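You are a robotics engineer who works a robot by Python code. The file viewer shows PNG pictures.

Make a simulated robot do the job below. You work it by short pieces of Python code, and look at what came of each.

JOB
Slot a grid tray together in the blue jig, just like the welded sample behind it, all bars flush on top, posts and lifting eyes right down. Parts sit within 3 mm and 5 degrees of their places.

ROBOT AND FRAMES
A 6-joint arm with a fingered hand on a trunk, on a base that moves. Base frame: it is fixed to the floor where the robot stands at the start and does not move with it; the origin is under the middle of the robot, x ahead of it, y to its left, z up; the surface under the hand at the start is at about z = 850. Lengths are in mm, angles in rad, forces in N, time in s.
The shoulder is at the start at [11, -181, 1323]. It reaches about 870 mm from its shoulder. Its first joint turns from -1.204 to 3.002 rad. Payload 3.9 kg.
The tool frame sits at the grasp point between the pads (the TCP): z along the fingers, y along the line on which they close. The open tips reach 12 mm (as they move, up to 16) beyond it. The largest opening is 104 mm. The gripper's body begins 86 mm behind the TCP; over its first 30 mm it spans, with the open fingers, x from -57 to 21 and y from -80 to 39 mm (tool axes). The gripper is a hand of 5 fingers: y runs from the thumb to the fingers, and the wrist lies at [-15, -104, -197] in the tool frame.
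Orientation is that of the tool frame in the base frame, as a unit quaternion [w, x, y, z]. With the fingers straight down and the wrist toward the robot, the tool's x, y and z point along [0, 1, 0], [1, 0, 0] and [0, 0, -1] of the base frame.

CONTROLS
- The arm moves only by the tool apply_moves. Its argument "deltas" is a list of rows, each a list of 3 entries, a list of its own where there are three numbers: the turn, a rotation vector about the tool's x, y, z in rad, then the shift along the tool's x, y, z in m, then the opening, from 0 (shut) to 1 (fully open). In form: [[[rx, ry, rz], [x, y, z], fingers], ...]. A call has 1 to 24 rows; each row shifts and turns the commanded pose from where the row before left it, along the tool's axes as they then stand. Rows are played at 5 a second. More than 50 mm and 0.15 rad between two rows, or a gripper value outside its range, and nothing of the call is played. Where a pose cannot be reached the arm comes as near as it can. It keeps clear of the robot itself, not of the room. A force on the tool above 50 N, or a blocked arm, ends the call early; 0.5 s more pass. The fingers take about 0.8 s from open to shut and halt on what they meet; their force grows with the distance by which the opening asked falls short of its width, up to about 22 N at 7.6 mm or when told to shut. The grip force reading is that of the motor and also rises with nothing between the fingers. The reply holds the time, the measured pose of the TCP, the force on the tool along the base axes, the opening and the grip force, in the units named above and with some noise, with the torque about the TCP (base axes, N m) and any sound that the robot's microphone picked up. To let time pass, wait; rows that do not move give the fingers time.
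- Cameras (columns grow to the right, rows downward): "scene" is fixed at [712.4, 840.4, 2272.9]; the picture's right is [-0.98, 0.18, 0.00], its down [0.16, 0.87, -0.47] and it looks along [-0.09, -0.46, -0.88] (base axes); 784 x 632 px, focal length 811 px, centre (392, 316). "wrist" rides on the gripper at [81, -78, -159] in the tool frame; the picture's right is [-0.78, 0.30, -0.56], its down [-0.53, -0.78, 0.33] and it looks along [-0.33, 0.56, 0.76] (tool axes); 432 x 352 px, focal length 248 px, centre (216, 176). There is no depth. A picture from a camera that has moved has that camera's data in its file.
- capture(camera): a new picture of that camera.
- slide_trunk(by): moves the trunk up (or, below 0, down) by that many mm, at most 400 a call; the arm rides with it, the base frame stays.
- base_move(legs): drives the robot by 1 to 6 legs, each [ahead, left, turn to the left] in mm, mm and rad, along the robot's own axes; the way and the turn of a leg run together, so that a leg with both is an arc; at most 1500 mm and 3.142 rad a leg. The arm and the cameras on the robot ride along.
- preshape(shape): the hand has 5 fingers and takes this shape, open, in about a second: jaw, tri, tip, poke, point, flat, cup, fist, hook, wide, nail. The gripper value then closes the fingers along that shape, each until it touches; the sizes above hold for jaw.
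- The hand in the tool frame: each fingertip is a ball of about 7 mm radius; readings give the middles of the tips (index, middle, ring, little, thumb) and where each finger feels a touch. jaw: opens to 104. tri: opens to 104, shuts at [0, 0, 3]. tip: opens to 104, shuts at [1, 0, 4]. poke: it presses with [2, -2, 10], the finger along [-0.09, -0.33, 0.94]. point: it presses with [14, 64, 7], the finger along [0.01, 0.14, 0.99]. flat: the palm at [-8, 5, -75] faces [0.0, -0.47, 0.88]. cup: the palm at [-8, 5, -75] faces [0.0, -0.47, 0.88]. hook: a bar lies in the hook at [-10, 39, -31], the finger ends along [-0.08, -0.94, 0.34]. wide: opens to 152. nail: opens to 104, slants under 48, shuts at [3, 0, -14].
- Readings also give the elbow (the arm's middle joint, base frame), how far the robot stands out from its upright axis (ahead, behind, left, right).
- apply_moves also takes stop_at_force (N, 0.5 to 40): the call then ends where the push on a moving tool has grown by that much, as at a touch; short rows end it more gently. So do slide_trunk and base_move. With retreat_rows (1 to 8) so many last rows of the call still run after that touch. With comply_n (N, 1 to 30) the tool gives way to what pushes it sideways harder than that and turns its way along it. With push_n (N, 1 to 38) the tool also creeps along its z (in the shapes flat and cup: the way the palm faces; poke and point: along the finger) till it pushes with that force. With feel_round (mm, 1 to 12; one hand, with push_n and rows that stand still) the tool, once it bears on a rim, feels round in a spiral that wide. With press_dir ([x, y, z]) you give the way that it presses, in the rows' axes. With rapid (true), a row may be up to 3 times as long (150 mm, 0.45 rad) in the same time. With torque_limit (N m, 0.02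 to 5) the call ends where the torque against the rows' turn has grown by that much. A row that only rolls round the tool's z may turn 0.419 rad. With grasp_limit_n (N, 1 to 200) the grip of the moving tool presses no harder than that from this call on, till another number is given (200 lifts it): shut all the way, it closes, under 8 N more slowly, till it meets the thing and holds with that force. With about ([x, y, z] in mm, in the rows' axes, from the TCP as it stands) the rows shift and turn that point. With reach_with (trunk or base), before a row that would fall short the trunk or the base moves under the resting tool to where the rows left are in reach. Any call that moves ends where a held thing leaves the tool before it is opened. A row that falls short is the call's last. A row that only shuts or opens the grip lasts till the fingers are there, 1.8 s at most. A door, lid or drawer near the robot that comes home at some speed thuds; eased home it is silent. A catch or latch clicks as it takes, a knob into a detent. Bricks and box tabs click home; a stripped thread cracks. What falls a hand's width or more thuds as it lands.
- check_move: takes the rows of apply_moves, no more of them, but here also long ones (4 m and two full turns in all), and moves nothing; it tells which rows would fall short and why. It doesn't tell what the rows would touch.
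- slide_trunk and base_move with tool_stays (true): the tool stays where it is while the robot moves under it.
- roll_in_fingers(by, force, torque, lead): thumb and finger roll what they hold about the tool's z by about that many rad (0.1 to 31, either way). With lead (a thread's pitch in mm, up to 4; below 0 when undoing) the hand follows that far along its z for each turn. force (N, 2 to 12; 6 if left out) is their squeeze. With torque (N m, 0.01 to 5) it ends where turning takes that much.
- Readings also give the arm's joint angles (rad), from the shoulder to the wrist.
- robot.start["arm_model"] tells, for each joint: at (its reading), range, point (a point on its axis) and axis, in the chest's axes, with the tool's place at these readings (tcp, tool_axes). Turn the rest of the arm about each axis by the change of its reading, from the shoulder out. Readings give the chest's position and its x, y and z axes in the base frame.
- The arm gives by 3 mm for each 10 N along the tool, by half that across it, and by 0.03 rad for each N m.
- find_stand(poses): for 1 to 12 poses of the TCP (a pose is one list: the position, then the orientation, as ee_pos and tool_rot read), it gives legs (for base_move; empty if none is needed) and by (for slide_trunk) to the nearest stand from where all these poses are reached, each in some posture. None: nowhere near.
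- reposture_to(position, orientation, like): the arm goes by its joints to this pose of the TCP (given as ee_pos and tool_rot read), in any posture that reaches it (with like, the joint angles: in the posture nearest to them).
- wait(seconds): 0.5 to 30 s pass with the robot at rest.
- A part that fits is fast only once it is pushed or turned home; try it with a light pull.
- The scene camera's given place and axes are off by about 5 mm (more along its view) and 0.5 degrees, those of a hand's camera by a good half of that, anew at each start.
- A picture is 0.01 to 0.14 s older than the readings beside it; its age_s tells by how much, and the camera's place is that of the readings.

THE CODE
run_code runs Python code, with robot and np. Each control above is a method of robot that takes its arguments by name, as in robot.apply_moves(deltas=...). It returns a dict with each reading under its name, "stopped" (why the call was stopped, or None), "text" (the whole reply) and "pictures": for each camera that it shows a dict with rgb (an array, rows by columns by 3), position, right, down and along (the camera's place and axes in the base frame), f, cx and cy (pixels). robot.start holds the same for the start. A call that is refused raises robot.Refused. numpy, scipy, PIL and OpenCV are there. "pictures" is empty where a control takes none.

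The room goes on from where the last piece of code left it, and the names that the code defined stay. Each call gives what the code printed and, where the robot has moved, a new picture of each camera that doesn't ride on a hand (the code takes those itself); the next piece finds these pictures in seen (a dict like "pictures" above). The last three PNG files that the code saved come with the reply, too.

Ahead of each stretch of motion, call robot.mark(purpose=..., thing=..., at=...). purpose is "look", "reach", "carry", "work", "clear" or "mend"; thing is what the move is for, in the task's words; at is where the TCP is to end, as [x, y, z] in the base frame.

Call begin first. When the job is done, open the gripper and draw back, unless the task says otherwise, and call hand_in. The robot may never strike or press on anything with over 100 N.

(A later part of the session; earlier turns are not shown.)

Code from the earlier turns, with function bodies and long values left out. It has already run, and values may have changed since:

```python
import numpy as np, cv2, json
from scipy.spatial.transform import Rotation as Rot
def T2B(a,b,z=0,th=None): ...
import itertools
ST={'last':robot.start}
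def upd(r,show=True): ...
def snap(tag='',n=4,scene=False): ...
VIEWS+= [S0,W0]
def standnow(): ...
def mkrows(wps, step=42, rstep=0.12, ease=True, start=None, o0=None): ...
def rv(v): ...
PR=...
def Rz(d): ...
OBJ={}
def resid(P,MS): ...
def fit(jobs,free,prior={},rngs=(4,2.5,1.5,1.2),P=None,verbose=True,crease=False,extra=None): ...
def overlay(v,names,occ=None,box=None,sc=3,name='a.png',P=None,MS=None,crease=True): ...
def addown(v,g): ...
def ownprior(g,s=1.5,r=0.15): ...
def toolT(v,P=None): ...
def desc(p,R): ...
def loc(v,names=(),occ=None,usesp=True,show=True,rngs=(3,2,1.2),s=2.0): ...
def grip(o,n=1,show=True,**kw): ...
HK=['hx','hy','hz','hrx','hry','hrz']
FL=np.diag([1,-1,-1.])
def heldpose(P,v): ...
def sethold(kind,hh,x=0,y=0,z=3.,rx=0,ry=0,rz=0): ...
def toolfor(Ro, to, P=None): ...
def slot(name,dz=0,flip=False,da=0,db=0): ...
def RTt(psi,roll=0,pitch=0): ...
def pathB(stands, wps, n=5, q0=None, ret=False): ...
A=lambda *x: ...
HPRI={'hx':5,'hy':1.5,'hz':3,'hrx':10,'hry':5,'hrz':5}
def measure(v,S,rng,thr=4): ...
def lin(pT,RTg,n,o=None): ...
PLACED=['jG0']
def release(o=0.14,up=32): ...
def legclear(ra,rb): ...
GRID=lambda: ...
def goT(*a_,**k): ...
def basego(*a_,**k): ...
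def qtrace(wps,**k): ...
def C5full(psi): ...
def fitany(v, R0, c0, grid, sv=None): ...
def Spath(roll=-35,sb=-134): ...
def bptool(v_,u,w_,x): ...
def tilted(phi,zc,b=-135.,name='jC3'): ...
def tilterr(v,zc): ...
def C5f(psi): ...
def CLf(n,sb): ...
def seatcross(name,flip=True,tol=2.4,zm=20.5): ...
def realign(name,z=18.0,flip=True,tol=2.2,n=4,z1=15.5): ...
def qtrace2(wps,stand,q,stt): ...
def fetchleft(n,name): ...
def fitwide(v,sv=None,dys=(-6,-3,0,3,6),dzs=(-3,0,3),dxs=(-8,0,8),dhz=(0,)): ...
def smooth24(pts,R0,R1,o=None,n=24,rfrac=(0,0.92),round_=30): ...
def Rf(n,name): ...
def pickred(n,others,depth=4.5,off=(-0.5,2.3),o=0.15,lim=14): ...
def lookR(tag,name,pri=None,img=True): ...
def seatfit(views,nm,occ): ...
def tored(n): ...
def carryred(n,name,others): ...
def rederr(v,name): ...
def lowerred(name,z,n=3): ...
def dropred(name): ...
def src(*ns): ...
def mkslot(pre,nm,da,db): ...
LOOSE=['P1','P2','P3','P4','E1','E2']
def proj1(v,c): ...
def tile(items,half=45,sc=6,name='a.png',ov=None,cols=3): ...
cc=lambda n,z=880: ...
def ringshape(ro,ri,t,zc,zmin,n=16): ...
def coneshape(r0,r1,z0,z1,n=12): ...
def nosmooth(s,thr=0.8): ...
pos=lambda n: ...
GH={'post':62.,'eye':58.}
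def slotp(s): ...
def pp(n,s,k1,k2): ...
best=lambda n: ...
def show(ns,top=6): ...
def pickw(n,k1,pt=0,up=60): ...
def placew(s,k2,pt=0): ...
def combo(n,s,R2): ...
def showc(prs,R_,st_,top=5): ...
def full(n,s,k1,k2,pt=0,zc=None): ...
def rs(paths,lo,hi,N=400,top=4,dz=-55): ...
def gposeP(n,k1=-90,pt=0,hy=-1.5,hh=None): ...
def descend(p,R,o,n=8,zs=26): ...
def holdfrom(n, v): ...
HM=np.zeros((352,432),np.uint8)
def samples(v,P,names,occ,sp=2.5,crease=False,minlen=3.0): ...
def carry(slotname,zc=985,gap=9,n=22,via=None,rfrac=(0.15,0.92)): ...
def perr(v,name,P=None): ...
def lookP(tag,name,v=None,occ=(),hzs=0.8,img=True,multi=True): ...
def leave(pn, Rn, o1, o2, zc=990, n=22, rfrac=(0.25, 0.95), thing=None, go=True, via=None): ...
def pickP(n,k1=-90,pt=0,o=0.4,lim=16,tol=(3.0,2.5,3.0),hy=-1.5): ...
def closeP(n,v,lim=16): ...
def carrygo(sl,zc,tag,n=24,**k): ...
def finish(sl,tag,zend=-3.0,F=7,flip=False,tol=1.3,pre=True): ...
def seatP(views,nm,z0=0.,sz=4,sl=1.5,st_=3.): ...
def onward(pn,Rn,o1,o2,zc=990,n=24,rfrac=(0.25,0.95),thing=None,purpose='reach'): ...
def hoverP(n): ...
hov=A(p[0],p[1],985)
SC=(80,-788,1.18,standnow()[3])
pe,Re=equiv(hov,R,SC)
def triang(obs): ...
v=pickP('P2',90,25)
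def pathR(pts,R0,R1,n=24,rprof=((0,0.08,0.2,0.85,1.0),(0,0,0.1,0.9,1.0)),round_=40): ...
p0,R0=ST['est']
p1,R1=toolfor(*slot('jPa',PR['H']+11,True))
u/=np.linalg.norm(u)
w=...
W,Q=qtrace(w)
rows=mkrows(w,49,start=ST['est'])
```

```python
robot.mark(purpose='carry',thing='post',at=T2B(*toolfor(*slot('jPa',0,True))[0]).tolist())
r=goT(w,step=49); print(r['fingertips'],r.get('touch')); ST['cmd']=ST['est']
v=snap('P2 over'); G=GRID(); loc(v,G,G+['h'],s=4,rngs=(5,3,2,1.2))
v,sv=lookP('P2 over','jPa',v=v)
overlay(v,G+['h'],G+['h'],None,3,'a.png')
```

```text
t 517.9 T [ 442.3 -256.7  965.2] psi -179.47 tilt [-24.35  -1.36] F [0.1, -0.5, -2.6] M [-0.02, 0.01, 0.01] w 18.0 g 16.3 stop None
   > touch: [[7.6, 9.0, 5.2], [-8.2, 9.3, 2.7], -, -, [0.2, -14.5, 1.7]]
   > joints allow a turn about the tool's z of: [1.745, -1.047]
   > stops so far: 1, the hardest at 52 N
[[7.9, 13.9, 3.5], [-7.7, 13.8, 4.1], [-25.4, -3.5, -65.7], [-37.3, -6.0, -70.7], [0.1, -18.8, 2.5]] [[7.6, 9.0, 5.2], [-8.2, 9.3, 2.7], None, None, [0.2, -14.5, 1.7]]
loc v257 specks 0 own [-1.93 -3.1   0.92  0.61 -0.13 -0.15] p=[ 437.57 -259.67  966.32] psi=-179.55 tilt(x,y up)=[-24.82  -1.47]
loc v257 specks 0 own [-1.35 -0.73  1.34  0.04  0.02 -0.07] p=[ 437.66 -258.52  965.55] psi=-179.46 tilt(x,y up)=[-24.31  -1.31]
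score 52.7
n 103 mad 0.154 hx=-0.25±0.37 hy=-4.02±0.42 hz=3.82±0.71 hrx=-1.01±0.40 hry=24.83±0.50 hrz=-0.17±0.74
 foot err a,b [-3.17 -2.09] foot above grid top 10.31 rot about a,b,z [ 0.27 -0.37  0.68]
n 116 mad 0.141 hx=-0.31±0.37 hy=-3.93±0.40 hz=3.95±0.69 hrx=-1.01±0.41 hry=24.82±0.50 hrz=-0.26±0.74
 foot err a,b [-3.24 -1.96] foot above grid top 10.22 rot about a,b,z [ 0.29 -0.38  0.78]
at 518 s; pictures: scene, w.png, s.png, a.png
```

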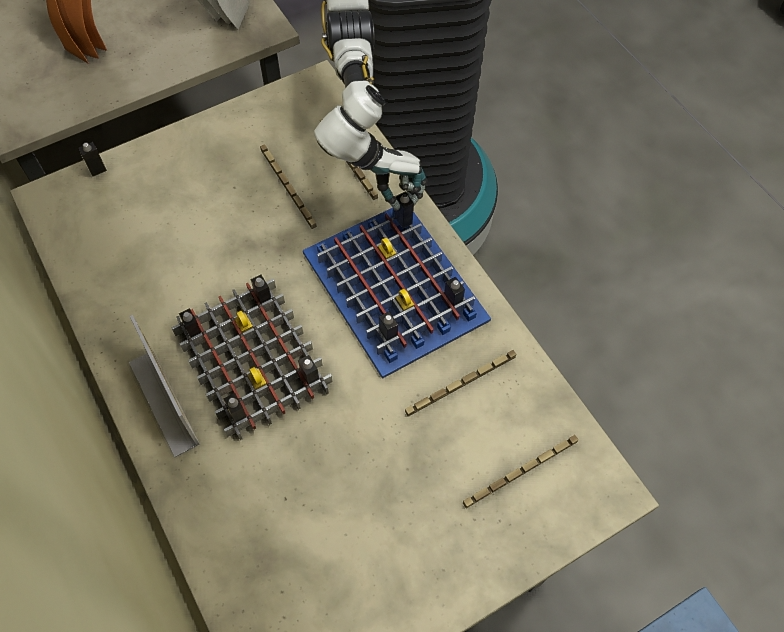

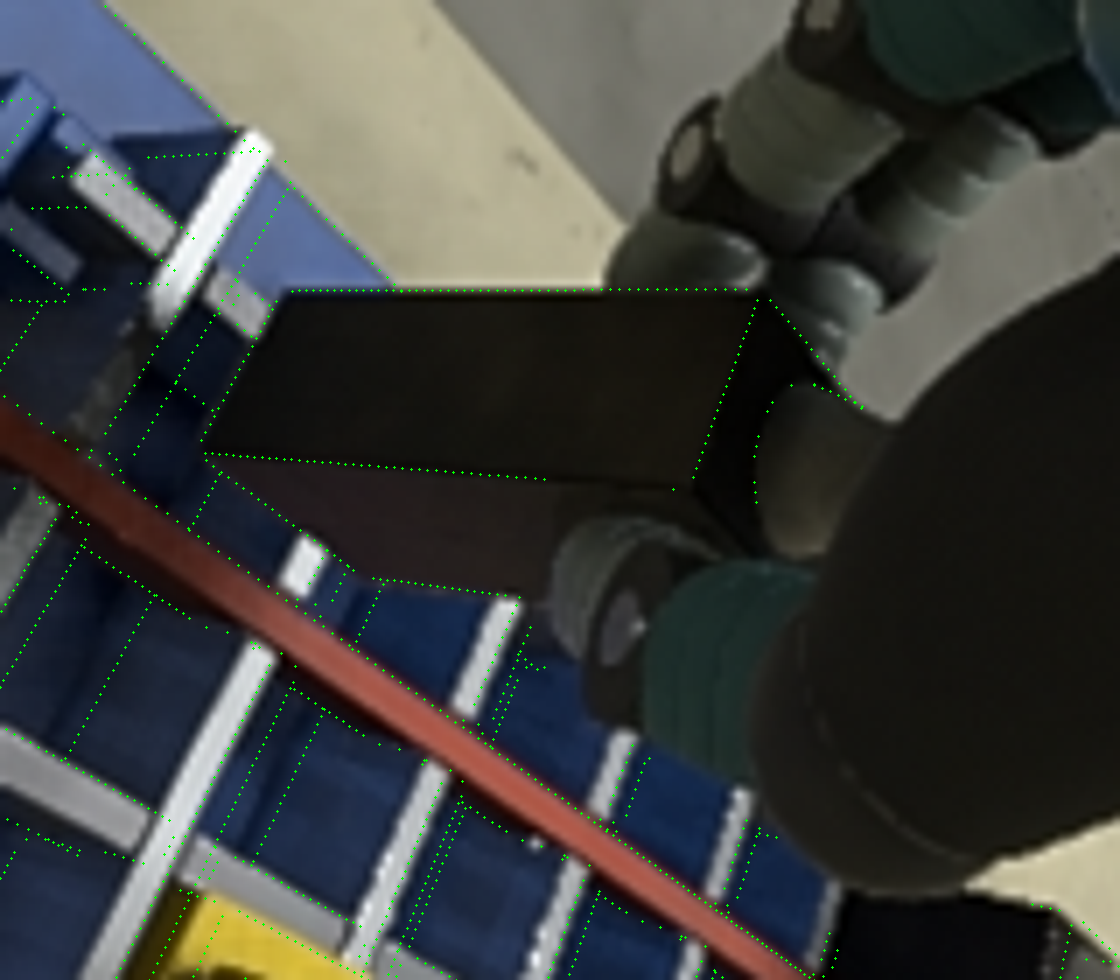

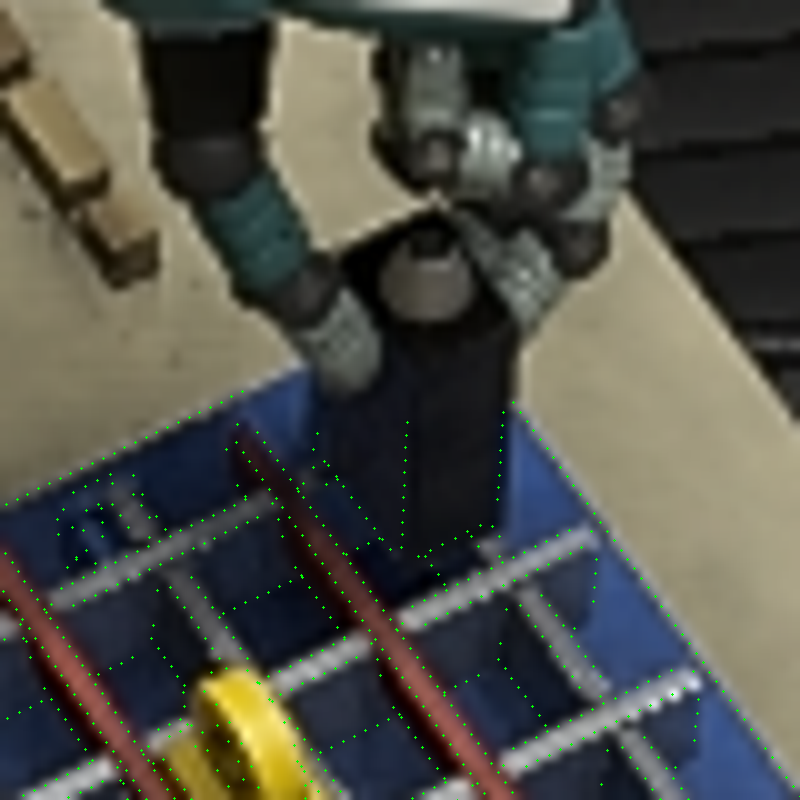

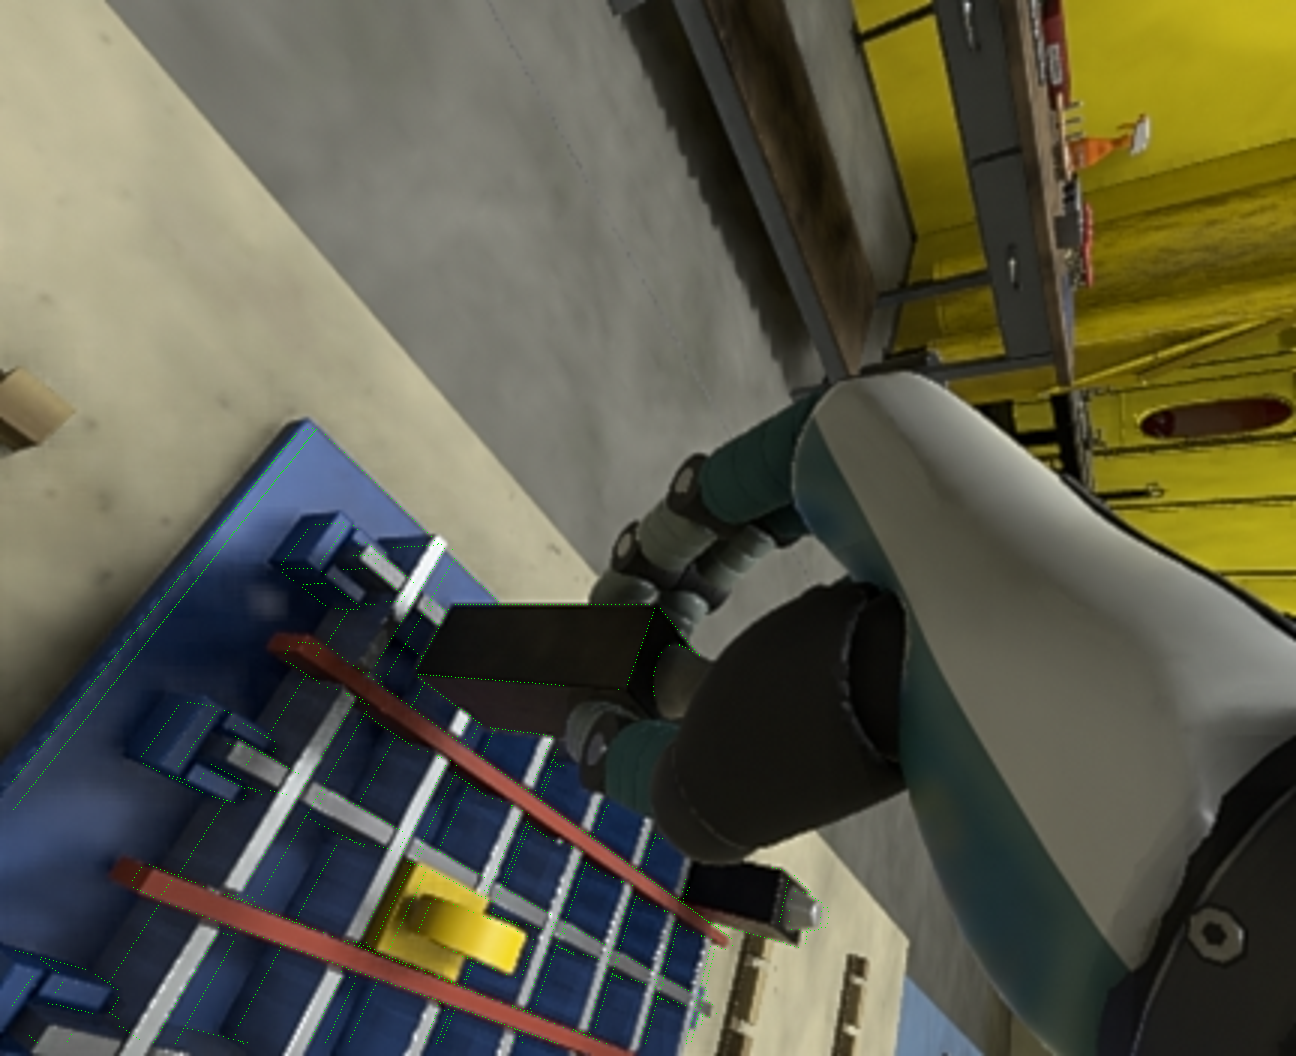

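```python
def scoreN(v,names,occ,P,rng=1.0):
    M=measure(v,samples(v,P,names,occ,crease=True),rng)
    if not M: return 0
    e=resid(P,[(v,M)]); w_=np.concatenate([s['w'] for s in M]); return float(np.sum(w_*np.exp(-0.5*(e/w_/0.35)**2)))
def locwide(v,names,occ,das=(-4,0,4),dbs=(-8,-4,0,4,8)):
    g='v%d'%[id(x) for x in VIEWS].index(id(v)); fr=addown(v,g); pri=ownprior(g,5,0.2); out=[]
    for da,db in itertools.product(das,dbs):
        P=dict(PR); P[g+'a']=float(da); P[g+'b']=float(db)
        fit([(v,names,occ)],fr,pri,rngs=(3,2,1.2),P=P,crease=True,verbose=False); out.append((scoreN(v,names,occ,P),P))
    out.sort(key=lambda x:-x[0])
    print([(round(s),[round(float(P[k]),1) for k in fr[:3]]) for s,P in out[:8]])
    for k in fr: PR[k]=float(out[0][1][k])
    ST['est']=toolT(v); print(desc(*ST['est']),np.round([PR[k] for k in fr],2))
locwide(v,G,G+['h']); perr(v,'jPa')
overlay(v,G+['h'],G+['h'],(20,130,290,352),5,'a.png')
u=proj1(sv,heldpose(PR,v)[1]+A(0,0,30)).astype(int); sv['mask']=np.zeros((632,784),np.uint8); overlay(sv,G+['h'],G+['h'],(u[0]-40,u[1]-40,u[0]+40,u[1]+40),10,'s.png')
```

```text
[(736, [-1.5, 4.0, 2.9]), (733, [-1.8, 4.0, 2.7]), (585, [-1.0, 4.8, -3.6]), (557, [-3.0, 4.8, -2.7]), (510, [3.1, 3.8, 3.5]), (507, [-1.4, -0.7, 1.4]), (499, [-2.1, -0.8, 1.1]), (420, [3.3, 5.3, -6.0])]
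p=[ 437.6  -254.25  966.46] psi=-179.32 tilt(x,y up)=[-24.17  -1.53] [-1.54  4.    2.92 -0.1  -0.21  0.06]
 foot err a,b [-2.98  2.04] foot above grid top 11.24 rot about a,b,z [ 0.13 -0.59  0.81]
at 518 s; pictures: a.png, s.png
```

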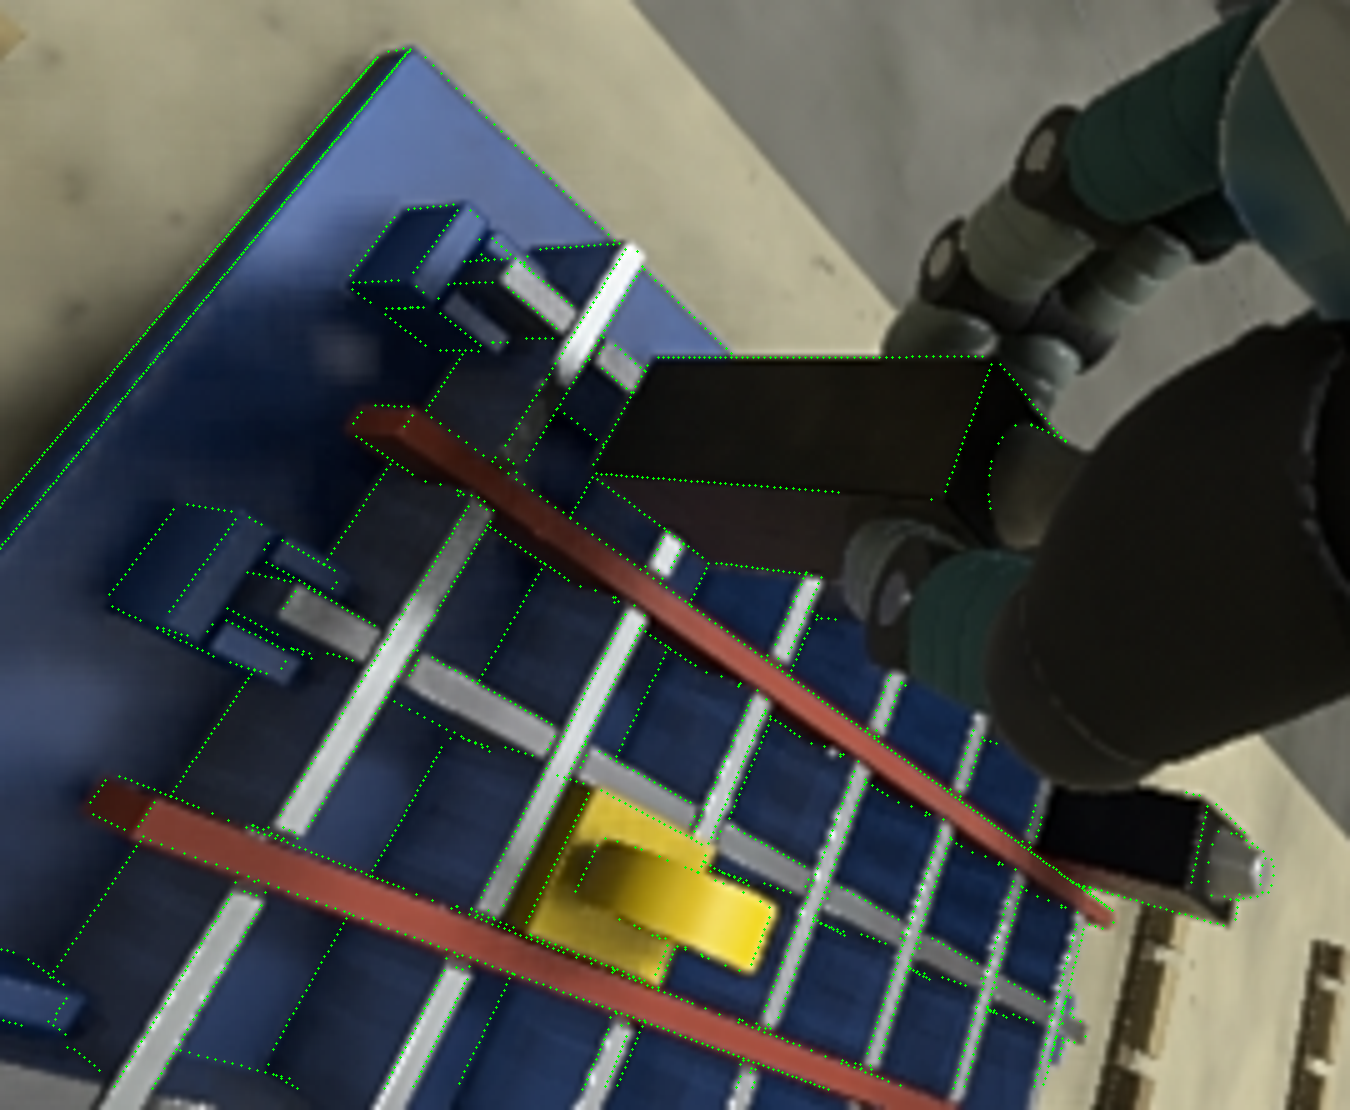

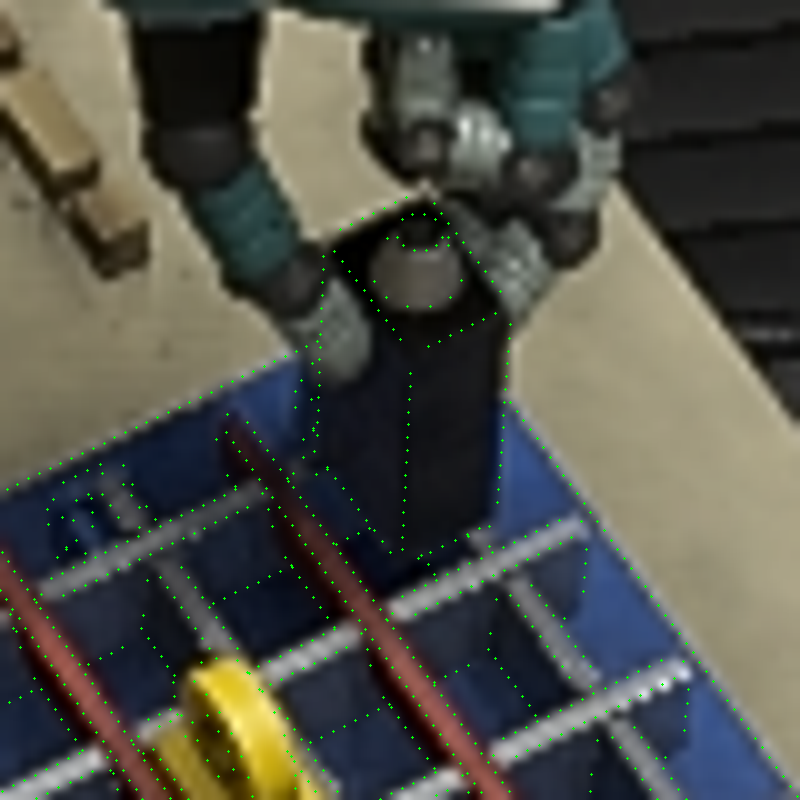

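```python
def lookW(tag,name,hzs=1.0):
    G=GRID(); v=snap(tag); locwide(v,G,G+['h'],das=(-3,1),dbs=(-4,0,4)); base=dict(PR)
    pr=dict(hx=(base['hx'],1.5),hy=(base['hy'],1.5),hz=(base['hz'],hzs),hrx=6,hry=6,hrz=4); best=None
    for dx,dy in itertools.product((-4,0,4),(-4,0,4)):
        P=dict(base); P['hrx']+=dx; P['hry']+=dy
        try: fit([(v,['h'],G+['h'])],HK,pr,rngs=(3,2,1.2),P=P,crease=True,verbose=False)
        except Exception as e: continue
        sc=scoreN(v,['h'],G+['h'],P)
        if best is None or sc>best[0]: best=(sc,P)
    for k in HK: PR[k]=float(best[1][k])
    fit([(v,['h'],G+['h'])],HK,pr,rngs=(1.5,1.0),crease=True); perr(v,name)
    overlay(v,G+['h'],G+['h'],(70,150,290,320),5,'w.png'); return v
p1,R1=toolfor(*slot('jPa',PR['H']+3,True)); p2,R2=toolfor(*slot('jPa',-3.0,True))
r=goT(lin(p1,R1,4)+[(p2,R2,None,4)],stop_at_force=7); ST['cmd']=ST['est']; print(r['fingertips'],r.get('touch'))
v=lookW('P2 in','jPa')
```

```text
t 521.0 T [ 445.9 -256.9  925.1] psi -179.87 tilt [-24.35  -1.27] F [-0.4, -2.3, 3.0] M [0.0, 0.0, -0.02] w 18.1 g 15.7 stop None
   > touch: [[7.7, 9.4, 4.6], [-8.2, 8.6, 4.3], -, -, [0.1, -13.8, 2.3]]
   > joints allow a turn about the tool's z of: [1.92, -0.698]
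   > stops so far: 1, the hardest at 52 N
[[7.9, 13.9, 3.5], [-7.7, 13.8, 4.1], [-25.4, -3.5, -65.7], [-37.3, -6.0, -70.7], [0.1, -18.8, 2.5]] [[7.7, 9.4, 4.6], [-8.2, 8.6, 4.3], None, None, [0.1, -13.8, 2.3]]
[(635, [-3.4, 2.9, 2.1]), (476, [1.4, 2.7, 2.4]), (404, [-3.2, -1.3, 0.1]), (364, [-3.4, -3.3, 0.4]), (297, [1.7, -1.2, 0.0]), (265, [1.2, -3.0, 1.1])]
p=[ 441.88 -255.51  925.85] psi=-179.82 tilt(x,y up)=[-24.25  -1.34] [-3.36  2.95  2.06 -0.11 -0.17  0.07]
n 55 mad 0.12 hx=0.11±0.66 hy=-3.77±0.52 hz=3.75±0.86 hrx=-1.20±1.06 hry=26.80±1.56 hrz=-1.84±1.39
 foot err a,b [ 1.08 -1.58] foot above grid top -29.45 rot about a,b,z [-1.78 -0.59  1.95]
at 521 s; pictures: scene, w.png
```

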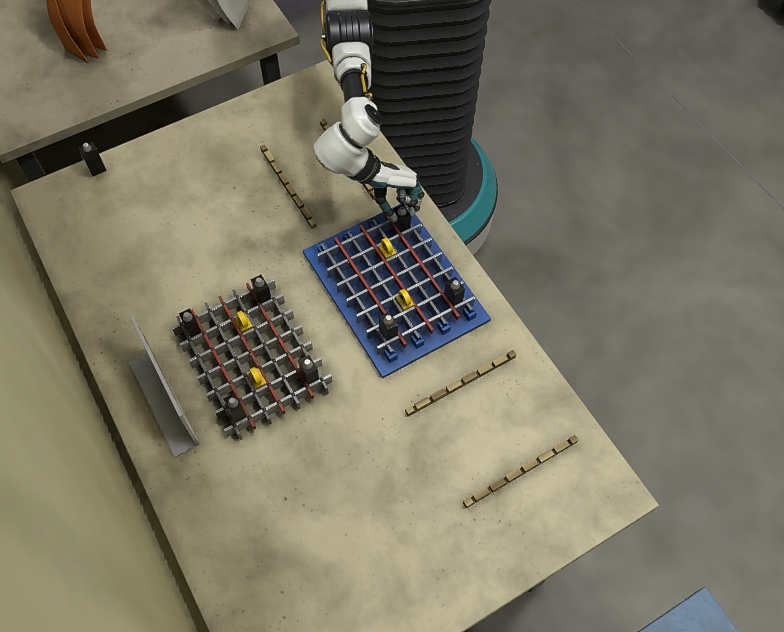

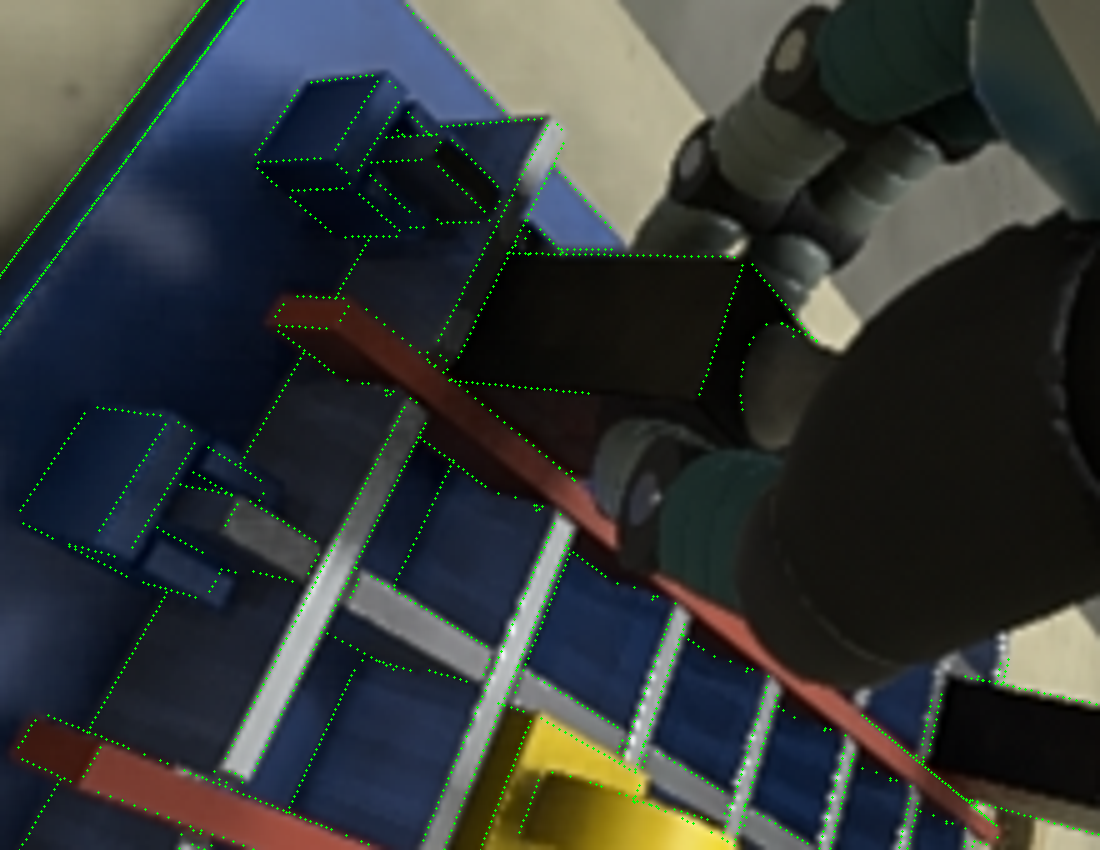

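```python
p,R=release(0.38)
G=GRID(); v=snap('P2 free',n=6); locwide(v,G,G+['jPa'],das=(-3,),dbs=(3,)); v['mask']=HM
k=seatP([v],'jPa'); PLACED.append('jPa')
S=standnow(); print(S); q=ST['last']['joint angles']
for nm,pa in [('33 pt%d'%pt,full('P3','Pc',0,90,pt)) for pt in (0,10)]+[('23 +%d'%pt,full('P3','Pc',90,180,pt)) for pt in (30,38,45)]+[('23 -%d'%pt,full('P3','Pc',-90,0,-pt)) for pt in (30,38)]:
    print(nm,pathB([S],pa).round(2).tolist())
```

```text
t 523.4 T [ 445.9 -256.4  925.3] psi -179.95 tilt [-24.2   -1.22] F [-0.5, 0.5, 0.1] M [0.01, -0.02, 0.02] w 40.5 g 0.0 stop None
   > mean force: [-0.15, -0.47, 0.14]
   > joints allow a turn about the tool's z of: [1.92, -0.698]
   > stops so far: 1, the hardest at 52 N
[[9.2, 26.3, 4.2], [-7.9, 27.0, 3.6], [-25.0, -6.7, -56.4], [-35.4, -7.2, -62.1], [0.2, -28.4, 3.5]]
[(631, [-2.6, 2.9, 3.2])]
p=[ 441.91 -254.9   926.  ] psi=-179.88 tilt(x,y up)=[-24.13  -1.31] [-2.57  2.88  3.19 -0.15 -0.19  0.06]
n 55 mad 0.149 qjPaa=0.66±0.88 qjPab=-0.02±0.67 qjPaz=-0.33±1.47 qjPap=-0.13±0.97 qjPar=-0.27±1.22 qjPay=0.77±1.37
(np.float64(80.74937978572746), np.float64(-790.8056573294227), np.float64(1.175170137357117), -56.700000000000045)
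33 pt0 [[0.47, 0.53, 0.45, 0.43, 0.31]]
33 pt10 [[0.52, 0.38, 0.54, 0.48, 0.48]]
23 +30 [[0.1, 0.32, 0.02, -0.89, -0.98]]
23 +38 [[-0.53, 0.35, -0.57, -3.79, -4.14]]
23 +45 [[-0.58, 0.34, -0.62, -4.74, -5.81]]
23 -30 [[0.05, -0.55, -0.76, -13.21, -12.12]]
23 -38 [[0.28, 0.01, 0.31, 0.19, 0.17]]
at 523 s; pictures: scene
```

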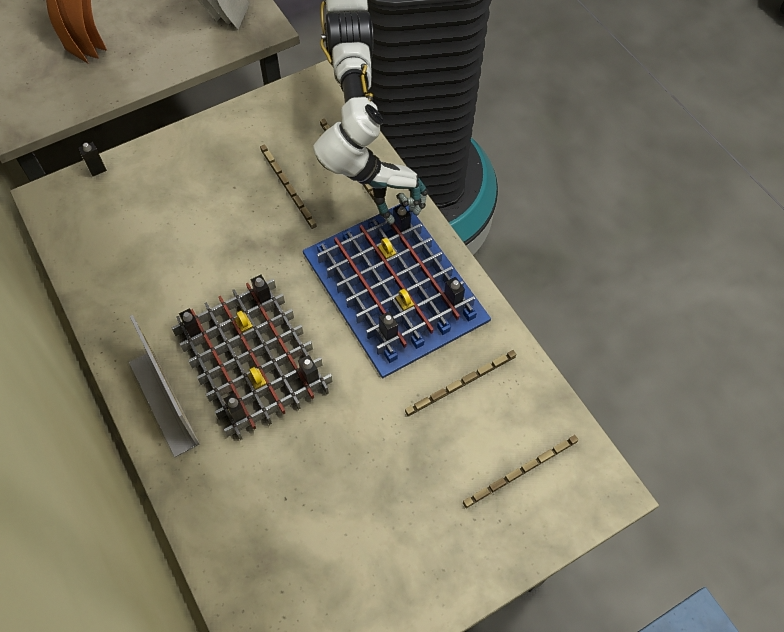

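```python
ST['est']=ST['cmd']; p0,R0=ST['est']
pg,Rg=gposeP('P3',0,0); hov=A(pg[0],pg[1],990)
ps0=np.degrees(np.arctan2(R0[1,1],R0[0,1]))%360; print(desc(p0,R0),ps0)
E0=RTt(ps0,0,25).T@R0; e0=Rot.from_matrix(E0).as_rotvec()
rate=np.array([0,1,3.5,6.5]+[8.35]*17+[6,3.5,1.2]); cum=np.cumsum(rate); print(cum[-1])
pts=[x[0] for x in smooth24([p0,A(p0[0],p0[1],995),hov],R0,R0,None,n=24,round_=30)]
w=[]
for i in range(24):
    f_=cum[i]/cum[-1]; w.append((pts[i],RTt(ps0-cum[i],0,25*(1-f_))@rv(e0*(1-f_)),0.38 if i<8 else 0.56,49))
W,Q=qtrace(w); rows=mkrows(w,49,start=ST['est']); print(len(rows)); print(Q[::2].round(2)); print(np.array(pts).round().T[:,:8]); print(desc(*w[-1][:2])); print(robot.check_move(deltas=rows[:24])['text'])
```

```text
p=[ 441.2  -256.08  923.27] psi=179.87 tilt(x,y up)=[-24.06  -0.94] 179.86892814006214
163.64999999999995
margin -0.09 q1max 1.52 maxstep 0.2 rows 24 end q [ 0.17  1.27  0.    1.15  0.9  -1.03  0.59]
41
[[ 0.95  0.04  0.    0.96  0.77 -1.73 -1.95]
 [ 0.93  0.03  0.    1.08  0.76 -1.77 -1.81]
 [ 0.86  0.06  0.    1.34  0.73 -1.79 -1.48]
 [ 0.73  0.22  0.    1.56  0.77 -1.76 -1.2 ]
 [ 0.61  0.42  0.    1.7   0.83 -1.67 -0.92]
 [ 0.48  0.66  0.    1.76  0.91 -1.52 -0.64]
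 [ 0.33  0.91  0.    1.77  0.98 -1.33 -0.35]
 [ 0.14  1.18  0.    1.72  1.07 -1.09 -0.06]
 [-0.19  1.51  0.    1.61  1.23 -0.75  0.26]
 [-0.21  1.52  0.    1.42  1.24 -0.75  0.4 ]
 [-0.04  1.39  0.    1.29  1.07 -0.9   0.56]
 [ 0.14  1.28  0.    1.17  0.92 -1.01  0.59]]
[[ 441.  441.  441.  443.  462.  489.  519.  549.]
 [-256. -256. -256. -258. -276. -302. -330. -359.]
 [ 927.  938.  956.  980.  995.  995.  994.  994.]]
p=[ 938.13 -732.3   990.  ] psi=16.22 tilt(x,y up)=[0. 0.]
every row is in reach
fingertips at the last pose, as now bent (base frame): [[854.0, -231.0, 985.0], [870.0, -227.0, 989.0], [884.0, -258.0, 1051.0], [894.0, -256.0, 1059.0], [877.0, -282.0, 988.0]]
at 523 s; pictures: scene
```

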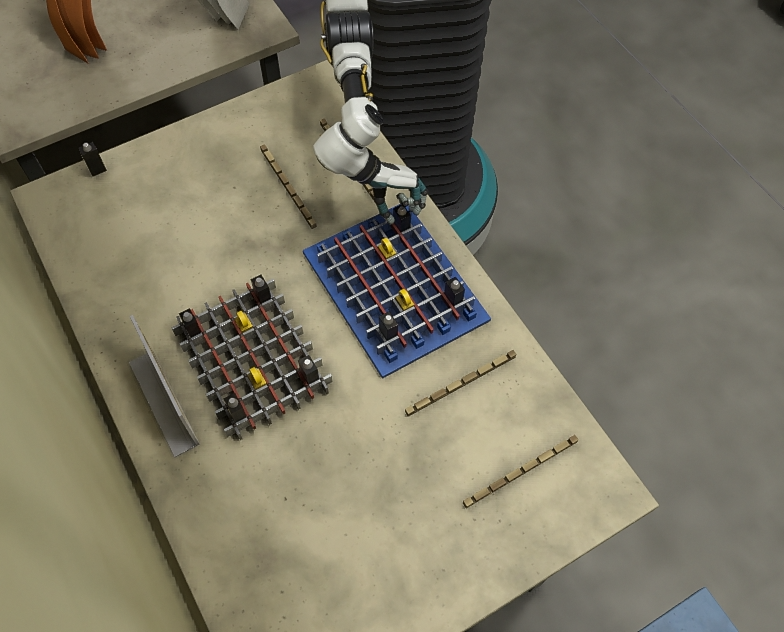

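```python
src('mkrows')
def mk(via,rate,pend=0,rd=150):
    cum=np.cumsum(rate); up=A(p0[0],p0[1],995)
    # rise with a small corner, then a wide arc through via
    arc=[(1-t)**2*up+2*t*(1-t)*via+t*t*hov for t in np.linspace(0,1,9)]
    pts=[x[0] for x in smooth24([p0]+arc,R0,R0,None,n=24,round_=30)]; w=[]
    for i in range(24):
        f_=cum[i]/cum[-1]; w.append((pts[i],RTt(ps0-cum[i],0,25*(1-f_)+pend*f_)@rv(e0*(1-f_)),0.38 if i<8 else 0.56,49))
    return w
rate=np.array([0,1,3.5,6.5]+[7.8]*17+[6,3.5,1.2])
for via in (A(690,-490,993),A(780,-400,993),A(850,-350,993)):
    w=mk(via,rate); W,Q=qtrace(w); print(via,len(mkrows(w,49,start=ST['est'])),desc(*w[-1][:2]))
```

```text
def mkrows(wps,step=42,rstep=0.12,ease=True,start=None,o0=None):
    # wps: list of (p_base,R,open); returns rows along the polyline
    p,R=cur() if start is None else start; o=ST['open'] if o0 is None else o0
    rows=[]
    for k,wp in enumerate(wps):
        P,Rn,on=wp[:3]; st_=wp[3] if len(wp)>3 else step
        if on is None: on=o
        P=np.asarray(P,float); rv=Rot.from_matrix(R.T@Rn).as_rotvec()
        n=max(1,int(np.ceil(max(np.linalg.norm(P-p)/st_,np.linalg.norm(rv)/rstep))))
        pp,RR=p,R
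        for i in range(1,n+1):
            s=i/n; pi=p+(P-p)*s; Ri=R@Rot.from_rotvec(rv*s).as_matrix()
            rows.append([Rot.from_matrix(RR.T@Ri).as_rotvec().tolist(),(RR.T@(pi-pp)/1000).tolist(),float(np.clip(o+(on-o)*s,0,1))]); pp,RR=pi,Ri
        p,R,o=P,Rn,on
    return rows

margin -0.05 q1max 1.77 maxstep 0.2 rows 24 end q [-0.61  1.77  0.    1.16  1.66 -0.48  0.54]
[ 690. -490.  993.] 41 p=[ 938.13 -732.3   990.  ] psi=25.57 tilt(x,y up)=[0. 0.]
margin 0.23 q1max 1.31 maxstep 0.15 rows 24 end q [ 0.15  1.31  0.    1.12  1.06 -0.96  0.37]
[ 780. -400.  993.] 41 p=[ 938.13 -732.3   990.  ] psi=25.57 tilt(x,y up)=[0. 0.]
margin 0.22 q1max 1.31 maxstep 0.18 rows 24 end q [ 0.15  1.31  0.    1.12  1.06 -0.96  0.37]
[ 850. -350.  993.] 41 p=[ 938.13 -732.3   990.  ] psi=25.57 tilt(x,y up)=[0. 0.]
at 523 s; pictures: none, as the robot has not moved
```

```python
rate=np.array([0,1,3.5,6.5]+[8.35]*17+[6,3.5,1.2])
w=mk(A(790,-390,993),rate); W,Q=qtrace(w); rows=mkrows(w,49,rstep=0.149,start=ST['est']); print(len(rows)); print(np.array([x[0] for x in w]).round().T[:,::2])
t=robot.check_move(deltas=rows[:24])['text']; print(t)
if W>0.15 and len(rows)==24 and t.startswith('every row'):
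    robot.mark(purpose='reach',thing='post',at=T2B(*hov).tolist())
    r=upd(robot.apply_moves(deltas=rows)); ST['open']=rows[-1][2]; ST['est']=w[-1][:2]
    if not r['stopped']: v=hoverP('P3')
```

```text
margin 0.23 q1max 1.27 maxstep 0.16 rows 24 end q [ 0.17  1.27  0.    1.15  0.9  -1.03  0.59]
24
[[ 441.  441.  469.  543.  616.  685.  748.  805.  856.  898.  923.  936.]
 [-256. -256. -268. -303. -345. -395. -451. -514. -582. -651. -702. -728.]
 [ 928.  957.  995.  994.  994.  993.  993.  992.  991.  991.  990.  990.]]
every row is in reach
fingertips at the last pose, as now bent (base frame): [[1152.0, -351.0, 985.0], [1162.0, -364.0, 985.0], [1144.0, -398.0, 1045.0], [1150.0, -408.0, 1051.0], [1112.0, -390.0, 986.0]]
t 529.3 T [ 941.5 -732.8  989.4] psi 16.04 tilt [ 0.1  -0.05] F [0.1, 0.1, -0.4] M [-0.02, -0.03, -0.04] w 56.1 g 0.0 stop None
   > joints allow a turn about the tool's z of: [1.047, -0.698]
   > stops so far: 1, the hardest at 52 N
loc v261 specks 34 own [-0.25 -1.1   0.55  0.08  0.07  0.02] p=[ 941.79 -735.21  987.99] psi=16.16 tilt(x,y up)=[ 0.25 -0.04]
n 74 mad 0.078 P3a=936.40±0.16 P3b=-731.75±0.15 P3y=0.74±0.76
at 529 s; pictures: scene, a.png
```

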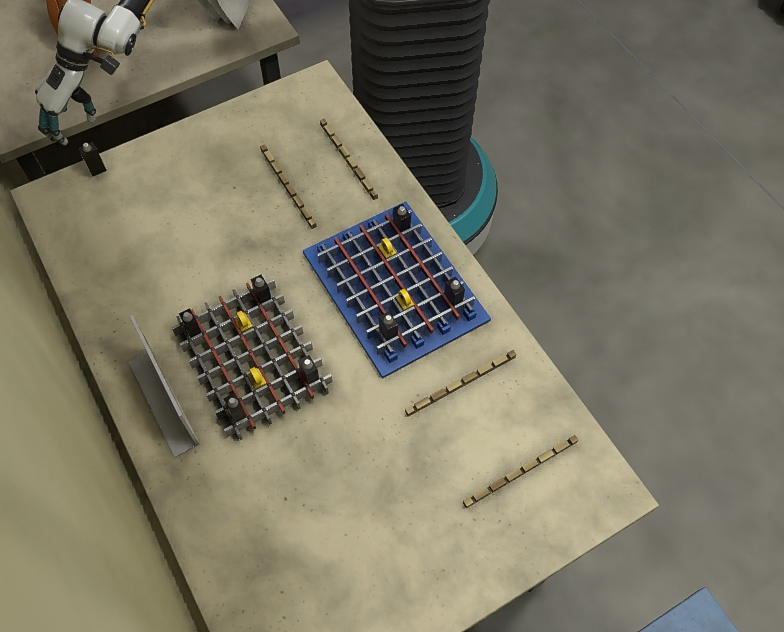

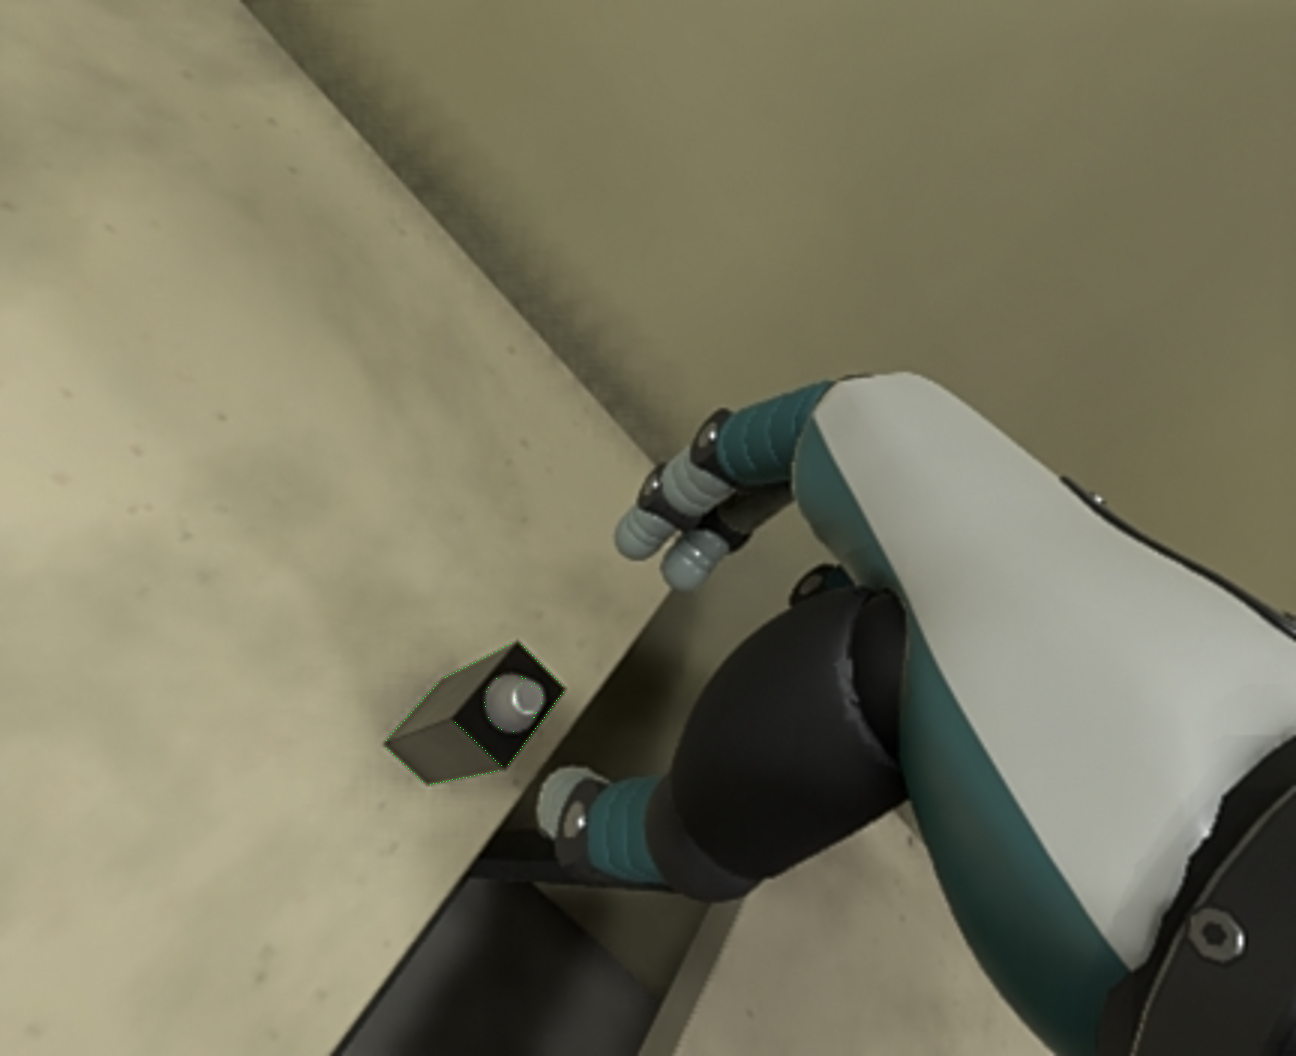

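```python
def holdfrom(n,v,hf=0):
    kind=OBJ[n][0]; p,R=toolT(v); Ro,to=OBJ[n][1](PR,None); best=None
    for fl in (0,180):
        Rrel=R.T@Ro@Rz(fl)@(FL@Rz(hf)).T; r_=np.degrees(Rot.from_matrix(Rrel).as_rotvec())
        if best is None or np.linalg.norm(r_)<np.linalg.norm(best): best=r_
    hh=GH[kind]; t=R.T@(to+A(0,0,hh)-p); sethold(kind,hh,*t,*best); PR['hflip']=hf; print('hold0',t.round(2),best.round(2))
p,R=gposeP('P3',0,0); p=p+R@A(0.3,0,0)
robot.mark(purpose='reach',thing='post',at=T2B(*p).tolist())
w=descend(p+A(0,0,0.7),R,0.5,n=10); W,Q=qtrace(w)
r=goT(w); ST['cmd']=ST['est']; print(r['fingertips'])
v=snap('P3 grasp',n=6); pc_,Rc_=loc(v,['P3'],LOOSE); print('err in tool',(R.T@(pc_-p)).round(2)); holdfrom('P3',v,90)
overlay(v,['h'],['h'],(110,150,290,300),6,'a.png')
```

```text
margin 0.65 q1max 1.24 maxstep 0.1 rows 10 end q [ 0.34  1.01  0.    1.    0.48 -1.07  0.81]
t 531.7 T [ 938.4 -731.6  915.5] psi 0.82 tilt [-0.09  0.48] F [0.1, -0.2, -0.2] M [0.01, 0.0, -0.04] w 51.5 g 0.0 stop None
   > joints allow a turn about the tool's z of: [0.698, -0.698]
   > stops so far: 1, the hardest at 52 N
[[8.6, 33.0, 4.6], [-7.4, 33.6, 4.2], [-25.6, -6.9, -55.0], [-36.2, -8.1, -61.1], [-0.1, -33.8, 3.1]]
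loc v262 specks 19 own [-0.31 -1.6  -0.03  0.12  0.08 -0.1 ] p=[ 937.97 -733.08  914.54] psi=0.81 tilt(x,y up)=[0.09 0.4 ]
err in tool [-1.65  0.05 -0.76]
hold0 [ 1.35 -1.58  4.25] [ 0.4  -0.09  0.07]
at 532 s; pictures: scene, a.png
```

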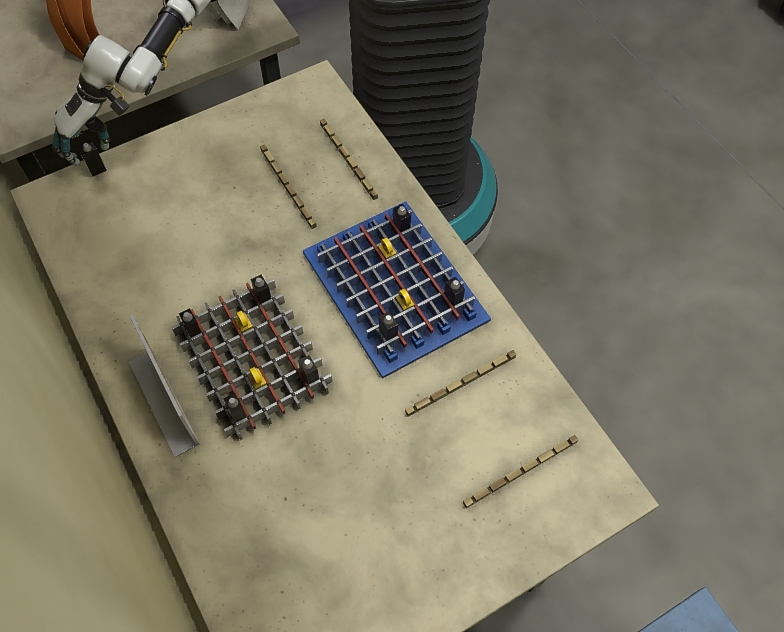

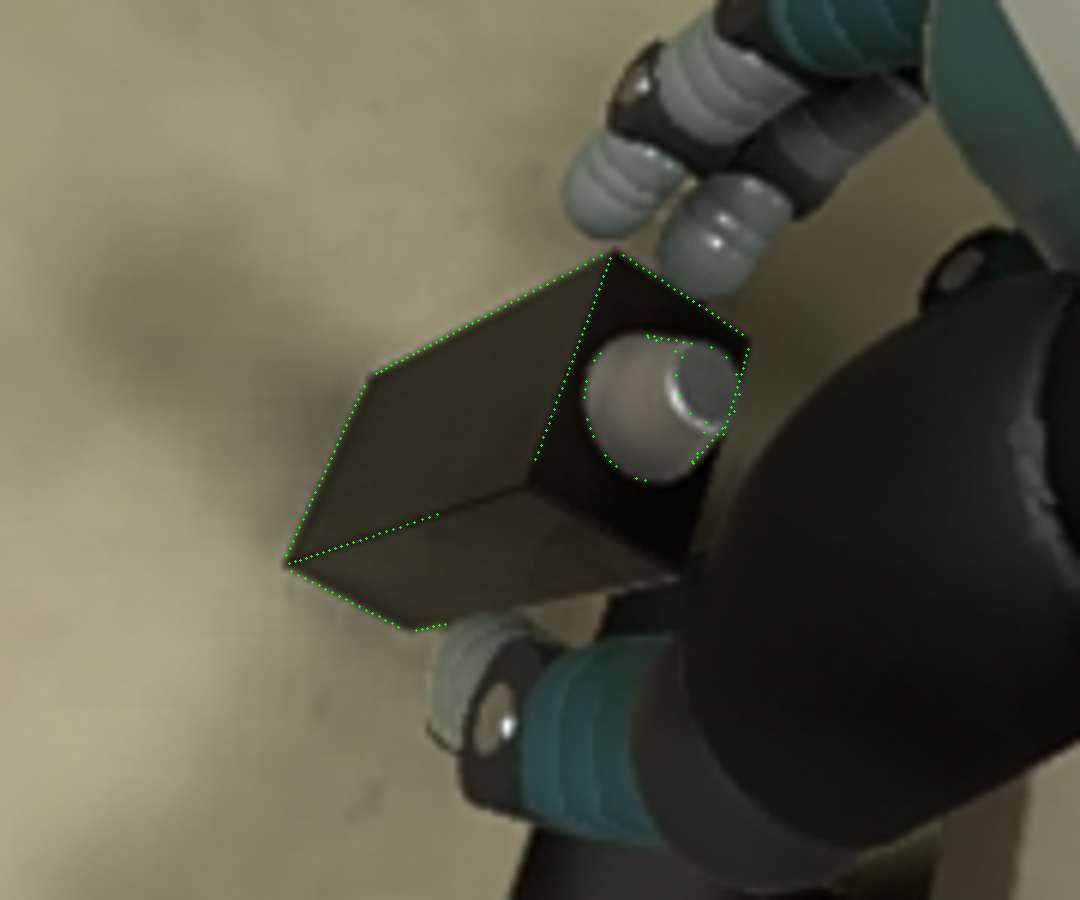

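```python
w=lin(p+R@A(0.2,0,0.8),R,2); w=[(a_,b_,o,s) for (a_,b_,_,s),o in zip(w,(0.46,0.40))]
r=goT(w); ST['cmd']=ST['est']; print(r['fingertips'])
v=snap('P3 grasp2',n=6); pc_,Rc_=loc(v,['P3'],LOOSE); holdfrom('P3',v,90)
if abs(PR['hx']+0.3)<1.1:
    r=grip(0.0,grasp_limit_n=16); print(r['fingertips'],r.get('touch'))
    v=snap('P3 closed'); LOOSE.remove('P3'); loc(v); ST['HM']=HM
    fit([(v,['h'])],HK,dict(HPRI,hz=(PR['hz'],0.6)),rngs=(3,2,1.2),crease=True)
overlay(v,['h'],['h'],(110,150,290,300),6,'a.png')
```

```text
t 532.9 T [ 938.3 -728.9  914.3] psi 0.92 tilt [ 0.19 -0.13] F [0.3, 0.2, 0.5] M [0.02, -0.01, 0.03] w 41.5 g 0.1 stop None
   > joints allow a turn about the tool's z of: [0.698, -0.698]
   > stops so far: 1, the hardest at 52 N
[[8.8, 27.8, 3.5], [-7.0, 27.9, 4.1], [-25.6, -6.9, -55.0], [-36.2, -8.5, -60.5], [-0.5, -28.8, 2.7]]
loc v263 specks 16 own [-0.77 -1.63 -0.13  0.15  0.08 -0.03] p=[ 938.34 -730.74  912.88] psi=0.85 tilt(x,y up)=[ 0.37 -0.01]
hold0 [-1.   -1.96  2.59] [-0.01 -0.37  0.11]
t 534.0 T [ 938.5 -728.8  914.3] psi 0.92 tilt [ 0.19 -0.13] F [-0.1, 1.1, 0.1] M [0.03, -0.04, -0.01] w 28.9 g 16.5 stop None
   > mean force: [0.09, -0.04, 0.15]
   > touch: [[8.7, 16.7, 4.7], [-9.0, 16.4, 4.0], -, -, [0.0, -17.4, 2.6]]
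   > joints allow a turn about the tool's z of: [0.698, -0.698]
   > stops so far: 1, the hardest at 52 N
[[9.0, 20.7, 4.3], [-8.5, 21.8, 4.4], [-24.3, -7.2, -56.5], [-35.9, -8.0, -64.0], [0.0, -23.5, 2.1]] [[8.7, 16.7, 4.7], [-9.0, 16.4, 4.0], None, None, [0.0, -17.4, 2.6]]
loc v264 specks 16 own [-1.12 -1.18 -0.34  0.03  0.01 -0.03] p=[ 938.28 -730.65  912.92] psi=0.84 tilt(x,y up)=[0.26 0.06]
n 93 mad 0.11 hx=-0.93±0.27 hy=-2.49±0.30 hz=2.64±0.54 hrx=-0.08±0.26 hry=-0.57±0.23 hrz=0.88±0.73
at 534 s; pictures: scene, a.png
```

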